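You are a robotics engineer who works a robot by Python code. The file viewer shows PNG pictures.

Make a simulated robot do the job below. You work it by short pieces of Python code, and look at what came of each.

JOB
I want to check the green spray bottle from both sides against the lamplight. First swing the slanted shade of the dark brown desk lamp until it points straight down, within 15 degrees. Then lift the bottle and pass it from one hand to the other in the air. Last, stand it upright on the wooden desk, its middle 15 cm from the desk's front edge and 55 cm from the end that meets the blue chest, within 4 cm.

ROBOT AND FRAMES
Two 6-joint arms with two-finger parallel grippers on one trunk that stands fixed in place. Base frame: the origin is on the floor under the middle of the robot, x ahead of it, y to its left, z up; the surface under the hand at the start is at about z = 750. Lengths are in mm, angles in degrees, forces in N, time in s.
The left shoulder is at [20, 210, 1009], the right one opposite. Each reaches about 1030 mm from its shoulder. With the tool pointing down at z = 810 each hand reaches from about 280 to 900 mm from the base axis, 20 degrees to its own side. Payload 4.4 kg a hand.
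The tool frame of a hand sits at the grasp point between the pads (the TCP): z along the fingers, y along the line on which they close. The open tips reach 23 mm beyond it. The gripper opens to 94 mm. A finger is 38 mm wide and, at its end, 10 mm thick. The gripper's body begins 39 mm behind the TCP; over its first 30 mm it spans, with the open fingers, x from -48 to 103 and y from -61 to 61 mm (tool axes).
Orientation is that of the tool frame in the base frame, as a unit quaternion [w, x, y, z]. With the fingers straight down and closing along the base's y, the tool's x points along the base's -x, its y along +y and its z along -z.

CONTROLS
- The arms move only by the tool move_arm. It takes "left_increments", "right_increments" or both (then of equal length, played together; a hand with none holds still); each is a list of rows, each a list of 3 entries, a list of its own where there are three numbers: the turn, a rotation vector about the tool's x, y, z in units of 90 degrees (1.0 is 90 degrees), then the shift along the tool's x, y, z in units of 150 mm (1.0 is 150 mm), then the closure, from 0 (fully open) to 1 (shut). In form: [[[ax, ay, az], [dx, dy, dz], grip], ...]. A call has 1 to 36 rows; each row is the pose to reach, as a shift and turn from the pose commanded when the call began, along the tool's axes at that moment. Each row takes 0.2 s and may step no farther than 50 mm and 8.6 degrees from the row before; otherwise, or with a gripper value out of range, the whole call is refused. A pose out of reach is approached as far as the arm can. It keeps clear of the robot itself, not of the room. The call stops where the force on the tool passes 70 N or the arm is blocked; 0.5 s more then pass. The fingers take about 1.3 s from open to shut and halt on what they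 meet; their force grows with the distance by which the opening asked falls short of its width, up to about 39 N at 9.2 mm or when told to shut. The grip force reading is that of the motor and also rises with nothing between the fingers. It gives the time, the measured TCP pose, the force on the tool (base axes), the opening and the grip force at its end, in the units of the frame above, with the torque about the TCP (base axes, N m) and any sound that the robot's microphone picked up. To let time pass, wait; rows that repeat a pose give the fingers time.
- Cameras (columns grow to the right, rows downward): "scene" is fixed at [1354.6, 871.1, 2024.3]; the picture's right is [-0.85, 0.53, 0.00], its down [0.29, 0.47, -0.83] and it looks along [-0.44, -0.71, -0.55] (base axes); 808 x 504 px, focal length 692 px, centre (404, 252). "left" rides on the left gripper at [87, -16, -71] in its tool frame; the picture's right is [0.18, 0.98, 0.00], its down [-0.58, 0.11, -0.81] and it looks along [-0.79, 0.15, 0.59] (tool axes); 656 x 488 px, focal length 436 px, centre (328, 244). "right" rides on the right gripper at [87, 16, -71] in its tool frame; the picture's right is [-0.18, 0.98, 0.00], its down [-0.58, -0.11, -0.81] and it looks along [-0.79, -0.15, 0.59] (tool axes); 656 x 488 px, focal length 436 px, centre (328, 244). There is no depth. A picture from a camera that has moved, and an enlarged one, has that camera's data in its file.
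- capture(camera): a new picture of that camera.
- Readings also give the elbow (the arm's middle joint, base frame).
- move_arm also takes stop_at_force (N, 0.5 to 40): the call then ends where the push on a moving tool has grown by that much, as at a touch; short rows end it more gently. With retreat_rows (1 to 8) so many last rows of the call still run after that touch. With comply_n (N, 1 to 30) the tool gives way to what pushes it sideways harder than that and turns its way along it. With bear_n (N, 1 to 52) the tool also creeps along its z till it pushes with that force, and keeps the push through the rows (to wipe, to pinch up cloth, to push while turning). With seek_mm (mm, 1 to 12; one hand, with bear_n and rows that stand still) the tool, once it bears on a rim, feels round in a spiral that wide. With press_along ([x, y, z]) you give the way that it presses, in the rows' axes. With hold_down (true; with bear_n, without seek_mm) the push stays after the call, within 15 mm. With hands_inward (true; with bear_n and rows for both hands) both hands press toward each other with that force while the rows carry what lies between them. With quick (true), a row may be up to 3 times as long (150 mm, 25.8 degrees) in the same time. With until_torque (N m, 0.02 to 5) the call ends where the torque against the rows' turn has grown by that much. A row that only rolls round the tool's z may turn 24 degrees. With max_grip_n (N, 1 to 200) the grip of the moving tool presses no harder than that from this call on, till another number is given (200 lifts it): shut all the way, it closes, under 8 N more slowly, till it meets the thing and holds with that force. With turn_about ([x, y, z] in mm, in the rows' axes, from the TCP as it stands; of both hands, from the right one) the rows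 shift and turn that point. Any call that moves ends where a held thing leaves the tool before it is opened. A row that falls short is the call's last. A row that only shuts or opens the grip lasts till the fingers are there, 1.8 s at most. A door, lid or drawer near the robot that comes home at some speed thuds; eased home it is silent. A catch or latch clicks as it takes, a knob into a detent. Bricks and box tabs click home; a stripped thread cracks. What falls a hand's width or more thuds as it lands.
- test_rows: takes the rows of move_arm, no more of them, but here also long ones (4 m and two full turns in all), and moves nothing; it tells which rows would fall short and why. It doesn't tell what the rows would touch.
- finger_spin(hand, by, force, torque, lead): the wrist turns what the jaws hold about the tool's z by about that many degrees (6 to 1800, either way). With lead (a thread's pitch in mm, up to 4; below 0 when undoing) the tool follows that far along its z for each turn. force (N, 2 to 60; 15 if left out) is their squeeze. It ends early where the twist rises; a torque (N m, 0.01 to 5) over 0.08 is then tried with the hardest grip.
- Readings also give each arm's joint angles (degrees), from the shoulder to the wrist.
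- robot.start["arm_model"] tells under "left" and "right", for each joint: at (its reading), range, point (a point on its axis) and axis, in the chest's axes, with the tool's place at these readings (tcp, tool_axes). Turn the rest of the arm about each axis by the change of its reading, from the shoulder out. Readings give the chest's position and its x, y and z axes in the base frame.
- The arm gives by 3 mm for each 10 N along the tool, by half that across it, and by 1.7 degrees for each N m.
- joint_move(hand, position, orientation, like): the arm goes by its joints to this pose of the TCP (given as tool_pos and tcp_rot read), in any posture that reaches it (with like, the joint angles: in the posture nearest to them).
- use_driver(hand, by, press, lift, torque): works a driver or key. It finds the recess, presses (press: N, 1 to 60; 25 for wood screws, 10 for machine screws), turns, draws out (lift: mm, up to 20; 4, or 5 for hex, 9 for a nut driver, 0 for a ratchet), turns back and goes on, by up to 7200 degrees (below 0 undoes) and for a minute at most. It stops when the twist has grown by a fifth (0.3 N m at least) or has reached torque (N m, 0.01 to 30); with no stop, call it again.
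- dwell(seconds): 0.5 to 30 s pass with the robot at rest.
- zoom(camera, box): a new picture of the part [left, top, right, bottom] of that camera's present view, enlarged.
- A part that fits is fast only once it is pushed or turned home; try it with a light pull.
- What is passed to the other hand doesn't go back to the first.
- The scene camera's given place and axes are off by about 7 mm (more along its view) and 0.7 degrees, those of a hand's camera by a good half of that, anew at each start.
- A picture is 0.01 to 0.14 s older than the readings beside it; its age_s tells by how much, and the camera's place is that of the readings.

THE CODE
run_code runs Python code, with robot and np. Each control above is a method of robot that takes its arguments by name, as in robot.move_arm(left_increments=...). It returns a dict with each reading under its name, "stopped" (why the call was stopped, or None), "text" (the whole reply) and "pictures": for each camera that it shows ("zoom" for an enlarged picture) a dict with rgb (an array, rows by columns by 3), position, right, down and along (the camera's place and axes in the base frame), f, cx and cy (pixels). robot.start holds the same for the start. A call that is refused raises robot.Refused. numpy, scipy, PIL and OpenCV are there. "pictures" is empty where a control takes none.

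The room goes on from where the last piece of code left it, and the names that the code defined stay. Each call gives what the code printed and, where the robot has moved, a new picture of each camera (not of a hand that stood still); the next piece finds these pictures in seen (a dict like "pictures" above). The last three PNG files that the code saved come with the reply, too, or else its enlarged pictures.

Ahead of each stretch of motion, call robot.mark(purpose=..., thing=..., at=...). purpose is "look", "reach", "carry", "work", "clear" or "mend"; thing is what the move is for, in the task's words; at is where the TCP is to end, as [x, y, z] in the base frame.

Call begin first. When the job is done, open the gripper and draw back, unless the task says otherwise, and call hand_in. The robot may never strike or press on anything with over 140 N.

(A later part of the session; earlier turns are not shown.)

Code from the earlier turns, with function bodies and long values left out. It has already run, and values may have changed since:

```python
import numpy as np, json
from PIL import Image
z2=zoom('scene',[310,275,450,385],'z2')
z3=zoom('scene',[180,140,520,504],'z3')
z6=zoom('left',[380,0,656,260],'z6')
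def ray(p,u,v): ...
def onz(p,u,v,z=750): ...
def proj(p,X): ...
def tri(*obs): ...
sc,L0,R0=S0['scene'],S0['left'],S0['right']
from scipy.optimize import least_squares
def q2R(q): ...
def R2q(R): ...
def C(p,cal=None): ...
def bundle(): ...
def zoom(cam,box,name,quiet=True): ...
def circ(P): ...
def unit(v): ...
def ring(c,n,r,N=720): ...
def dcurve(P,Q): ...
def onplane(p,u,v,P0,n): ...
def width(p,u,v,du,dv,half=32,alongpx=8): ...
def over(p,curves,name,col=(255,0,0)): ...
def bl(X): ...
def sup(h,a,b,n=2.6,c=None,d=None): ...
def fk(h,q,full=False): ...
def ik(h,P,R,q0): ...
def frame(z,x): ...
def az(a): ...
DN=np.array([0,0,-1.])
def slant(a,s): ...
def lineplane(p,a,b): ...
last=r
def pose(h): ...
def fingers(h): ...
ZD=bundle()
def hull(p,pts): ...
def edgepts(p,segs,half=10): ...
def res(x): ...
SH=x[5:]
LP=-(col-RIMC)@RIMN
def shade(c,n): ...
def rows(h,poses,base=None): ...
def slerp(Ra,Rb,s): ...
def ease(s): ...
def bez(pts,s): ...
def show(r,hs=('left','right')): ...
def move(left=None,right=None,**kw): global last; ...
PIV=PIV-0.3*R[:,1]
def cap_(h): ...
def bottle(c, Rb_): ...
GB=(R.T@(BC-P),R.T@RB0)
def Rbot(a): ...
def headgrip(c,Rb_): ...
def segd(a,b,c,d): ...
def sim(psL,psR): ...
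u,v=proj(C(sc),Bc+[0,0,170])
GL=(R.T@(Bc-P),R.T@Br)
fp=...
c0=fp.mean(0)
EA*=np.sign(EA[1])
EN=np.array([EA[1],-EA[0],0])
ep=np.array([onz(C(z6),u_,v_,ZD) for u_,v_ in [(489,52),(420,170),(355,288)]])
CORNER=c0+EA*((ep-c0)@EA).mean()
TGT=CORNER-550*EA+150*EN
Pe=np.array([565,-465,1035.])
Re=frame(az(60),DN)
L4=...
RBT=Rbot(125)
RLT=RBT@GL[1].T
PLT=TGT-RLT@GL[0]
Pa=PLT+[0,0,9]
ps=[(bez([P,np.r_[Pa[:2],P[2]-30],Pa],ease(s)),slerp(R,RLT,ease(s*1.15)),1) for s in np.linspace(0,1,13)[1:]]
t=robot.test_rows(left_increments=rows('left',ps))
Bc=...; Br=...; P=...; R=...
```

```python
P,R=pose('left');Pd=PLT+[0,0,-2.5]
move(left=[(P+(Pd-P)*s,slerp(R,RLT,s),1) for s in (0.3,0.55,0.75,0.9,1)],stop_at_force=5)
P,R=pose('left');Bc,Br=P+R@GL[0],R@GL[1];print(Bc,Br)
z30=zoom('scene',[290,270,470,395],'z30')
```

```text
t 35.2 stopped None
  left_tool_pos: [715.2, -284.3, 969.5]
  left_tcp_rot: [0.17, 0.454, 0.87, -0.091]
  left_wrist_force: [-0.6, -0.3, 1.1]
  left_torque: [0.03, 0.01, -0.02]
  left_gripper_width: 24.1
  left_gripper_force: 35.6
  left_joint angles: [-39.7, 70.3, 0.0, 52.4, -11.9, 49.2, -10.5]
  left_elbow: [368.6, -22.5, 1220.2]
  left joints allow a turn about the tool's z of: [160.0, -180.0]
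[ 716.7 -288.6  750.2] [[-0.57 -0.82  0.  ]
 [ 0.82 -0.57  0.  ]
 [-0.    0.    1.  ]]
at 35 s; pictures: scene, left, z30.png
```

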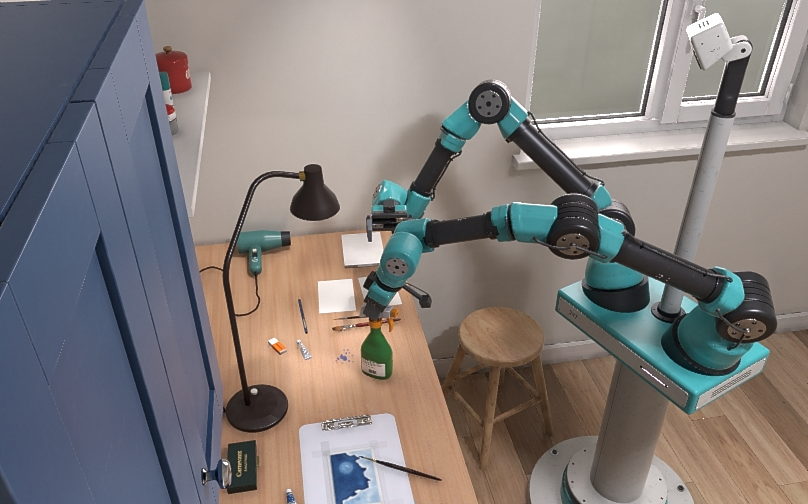

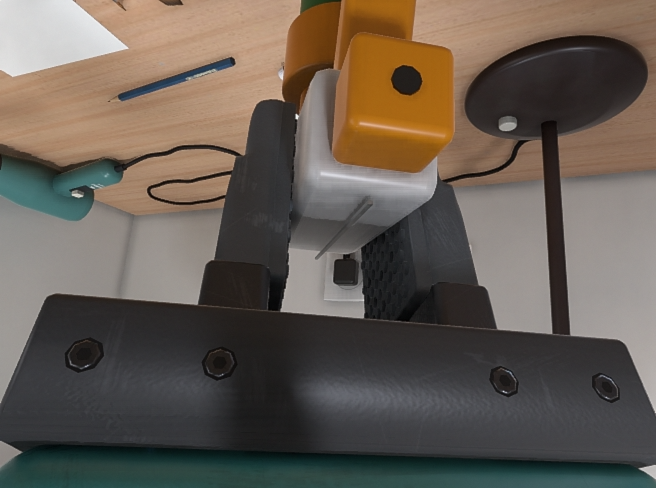

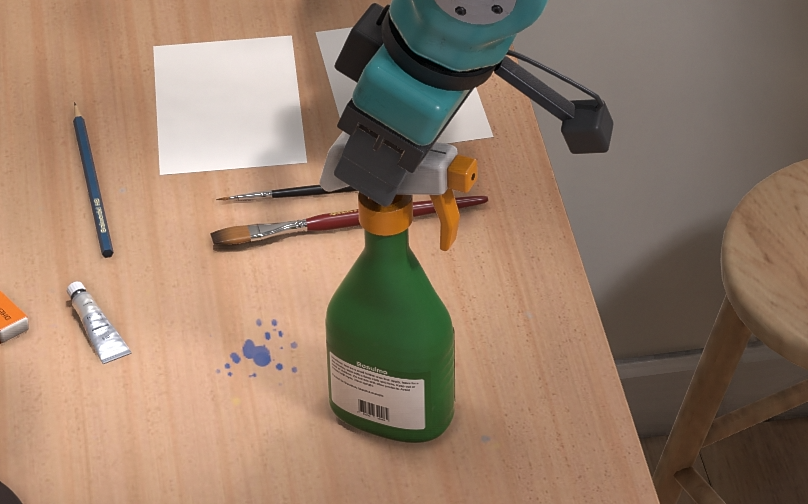

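```python
last=robot.dwell(seconds=0.5);show(last)
z31=zoom('scene',[320,325,440,400],'z31')
print(np.abs(L4['rgb'][40:240,300:440].astype(float)-cap_('left')['rgb'][40:240,300:440]).mean())
```

```text
t 35.7 stopped None
  left_tool_pos: [715.1, -284.3, 969.5]
  left_tcp_rot: [0.171, 0.454, 0.87, -0.09]
  left_wrist_force: [0.0, -1.4, 2.8]
  left_mean force: [-0.04, -0.87, 2.0]
  left_torque: [0.01, -0.02, -0.01]
  left_gripper_width: 24.1
  left_gripper_force: 34.8
  left_joint angles: [-39.7, 70.3, 0.0, 52.4, -11.9, 49.2, -10.5]
  left_elbow: [368.6, -22.5, 1220.2]
  right_tool_pos: [564.8, -465.6, 1037.0]
  right_tcp_rot: [0.61, -0.356, 0.613, 0.355]
  right_wrist_force: [-0.3, 0.7, 0.3]
  right_mean force: [0.0, -0.01, -0.03]
  right_torque: [-0.01, 0.0, -0.02]
  right_gripper_width: 93.8
  right_gripper_force: 0.1
  right_joint angles: [41.6, 30.3, 0.0, 109.9, -109.0, -82.8, 29.2]
  right_elbow: [223.2, -509.5, 1306.9]
13.977964285714286
at 36 s; pictures: scene, z31.png
```

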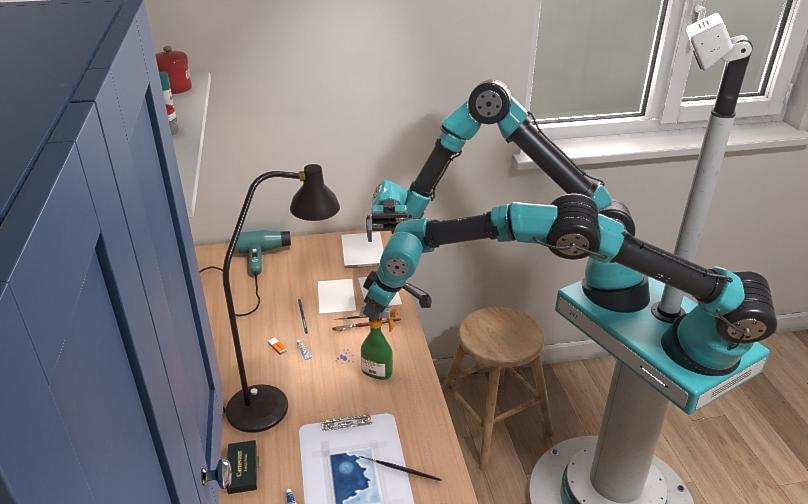

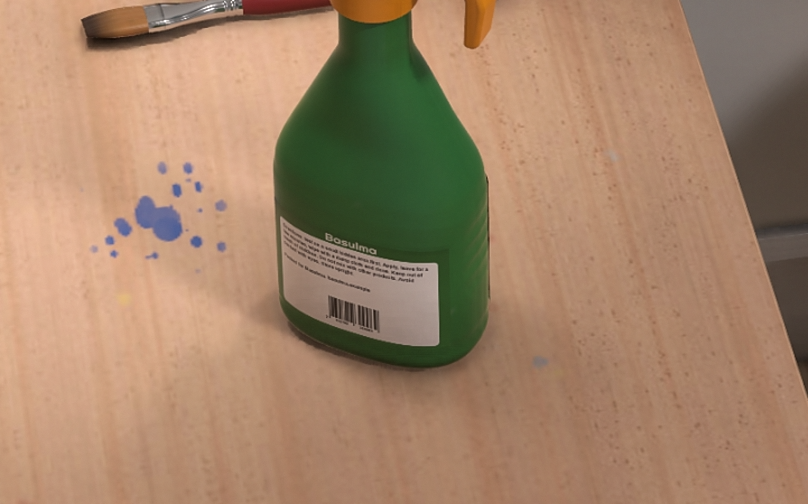

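```python
P,R=pose('left');Pe=np.array([600,-140,1130.])
ps=[(P,R,0.68),(P,R,0.4)]+[(bez([P,P-110*R[:,2],Pe],ease(s)),R,0.4*(1-ease(s*1.6))) for s in np.linspace(0,1,11)[1:]]
t=robot.test_rows(left_increments=rows('left',ps));print(t['text'])
if 'every row is in reach' in t['text']:
    robot.mark(purpose='clear',thing='green spray bottle',at=list(map(float,Pe)))
    move(left=ps)
    z32=zoom('scene',[290,270,470,395],'z32');over(z32,bottle(Bc,Br)+[ring(TGT,DN,40)],'o1')
    z33=zoom('scene',[180,140,520,504],'z33')
    z34=zoom('scene',[260,140,400,240],'z34')
```

```text
every row is in reach
t 39.7 stopped None
  left_tool_pos: [601.2, -141.6, 1128.5]
  left_tcp_rot: [0.171, 0.453, 0.87, -0.09]
  left_wrist_force: [0.5, 0.5, 0.4]
  left_torque: [0.0, 0.0, 0.01]
  left_gripper_width: 93.6
  left_gripper_force: 0.0
  left_joint angles: [-40.7, 38.7, 0.0, 87.9, -12.9, 45.5, -8.2]
  left_elbow: [264.3, 127.7, 1402.3]
  left joints allow a turn about the tool's z of: [160.0, -180.0]
at 40 s; pictures: scene, left, o1.png, z33.png, z34.png
```

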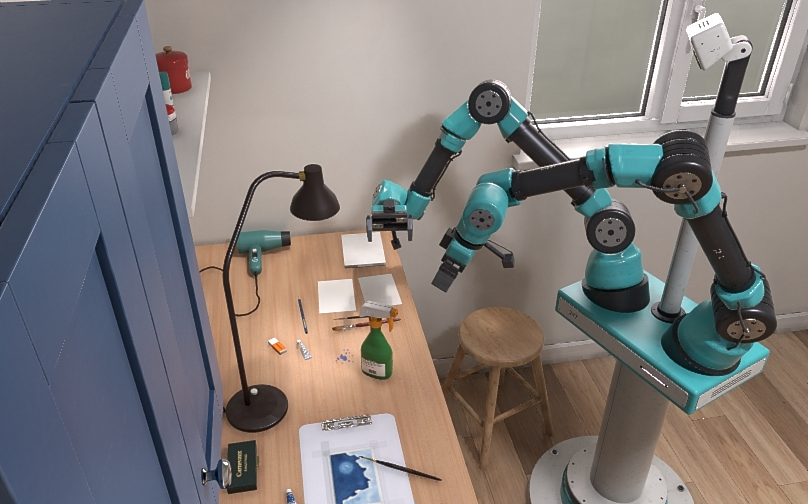

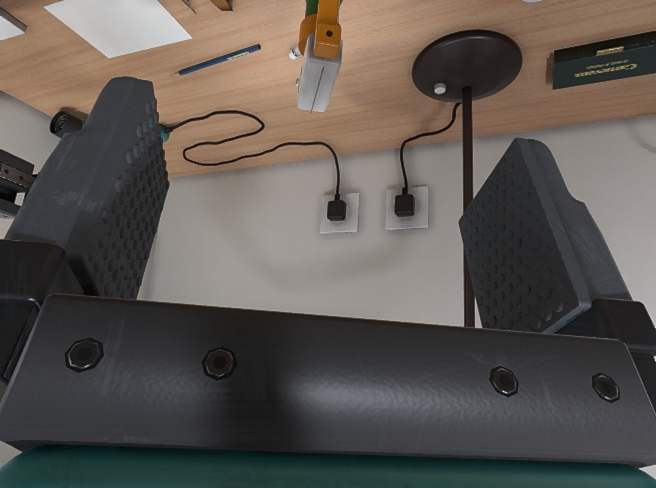

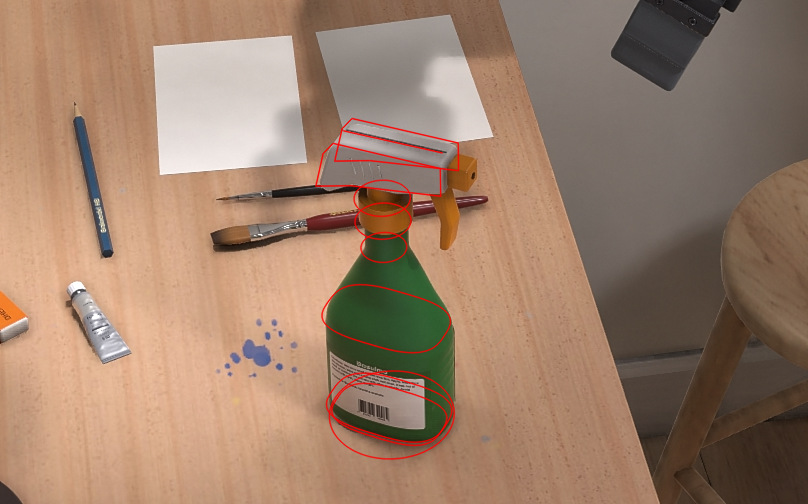

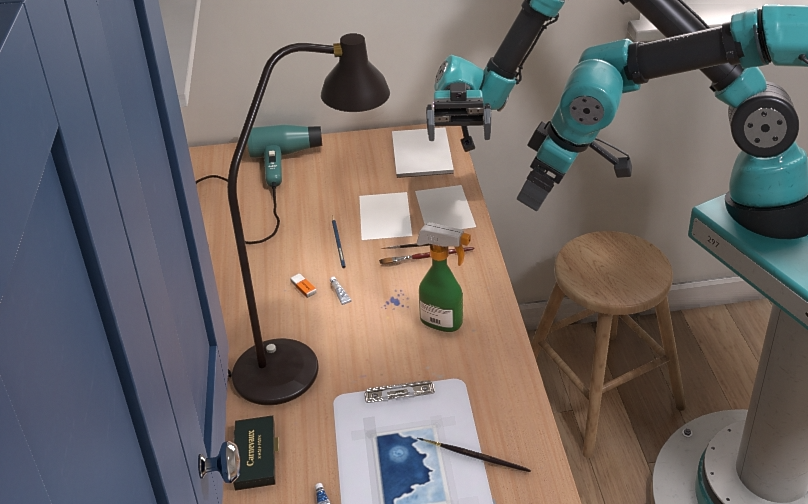

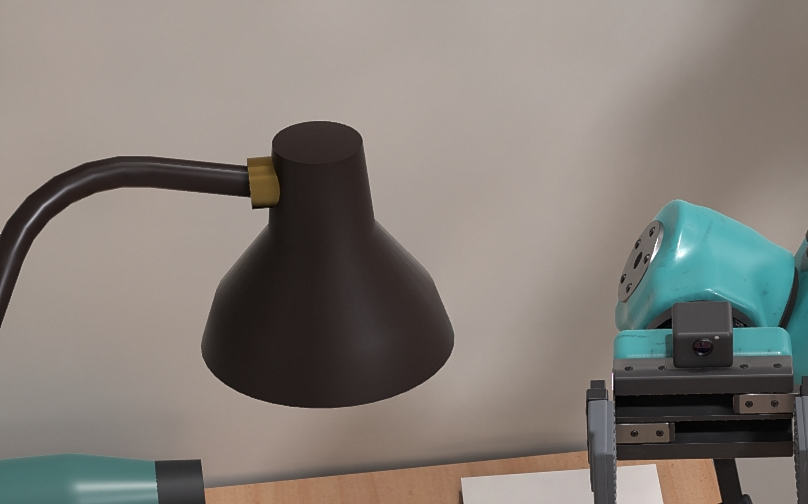

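```python
L5=cap_('left')
A2,e1=tri((C(z32),446,152),(C(L5),322,68));B2,e2=tri((C(z32),347,131),(C(L5),312,111))
mid=A2+(B2-A2)*40.7/65.3
print(A2,B2,e1,e2,'from front',(mid-CORNER)@EN,'from chest end',-(mid-CORNER)@EA)
rim=edgepts(z34,[((205,366),(222,387),3),((240,396),(285,406),3),((305,408),(350,407),3),((375,402),(420,386),3),((438,372),(451,354),2)],8)
top=edgepts(z34,[((300,123),(335,122),3),((277,134),(288,127),2),((349,126),(360,134),2)],6)
def res(x):
    n=unit([x[0],x[1],-1]);c=PIV+LP*n
    return np.r_[dcurve(rim,proj(C(z34),ring(c,n,SH[0]))),dcurve(top,proj(C(z34),ring(c-SH[3]*n,n,SH[4])))]
s=least_squares(res,[0.01,0.01]);print('tilt',np.degrees(np.arctan(np.hypot(*s.x))),np.abs(s.fun).max())
```

```text
[ 692.08 -253.14  978.41] [ 729.62 -305.15  973.82] [0.4, 0.4] [0.7, 0.7] from front 149.4888458879806 from chest end 547.1007915654699
tilt 2.4121804131869258 2.2700199796504927
at 40 s; pictures: none, as the robot has not moved
```

Request:
hand_in()

```text
Handed in.
```

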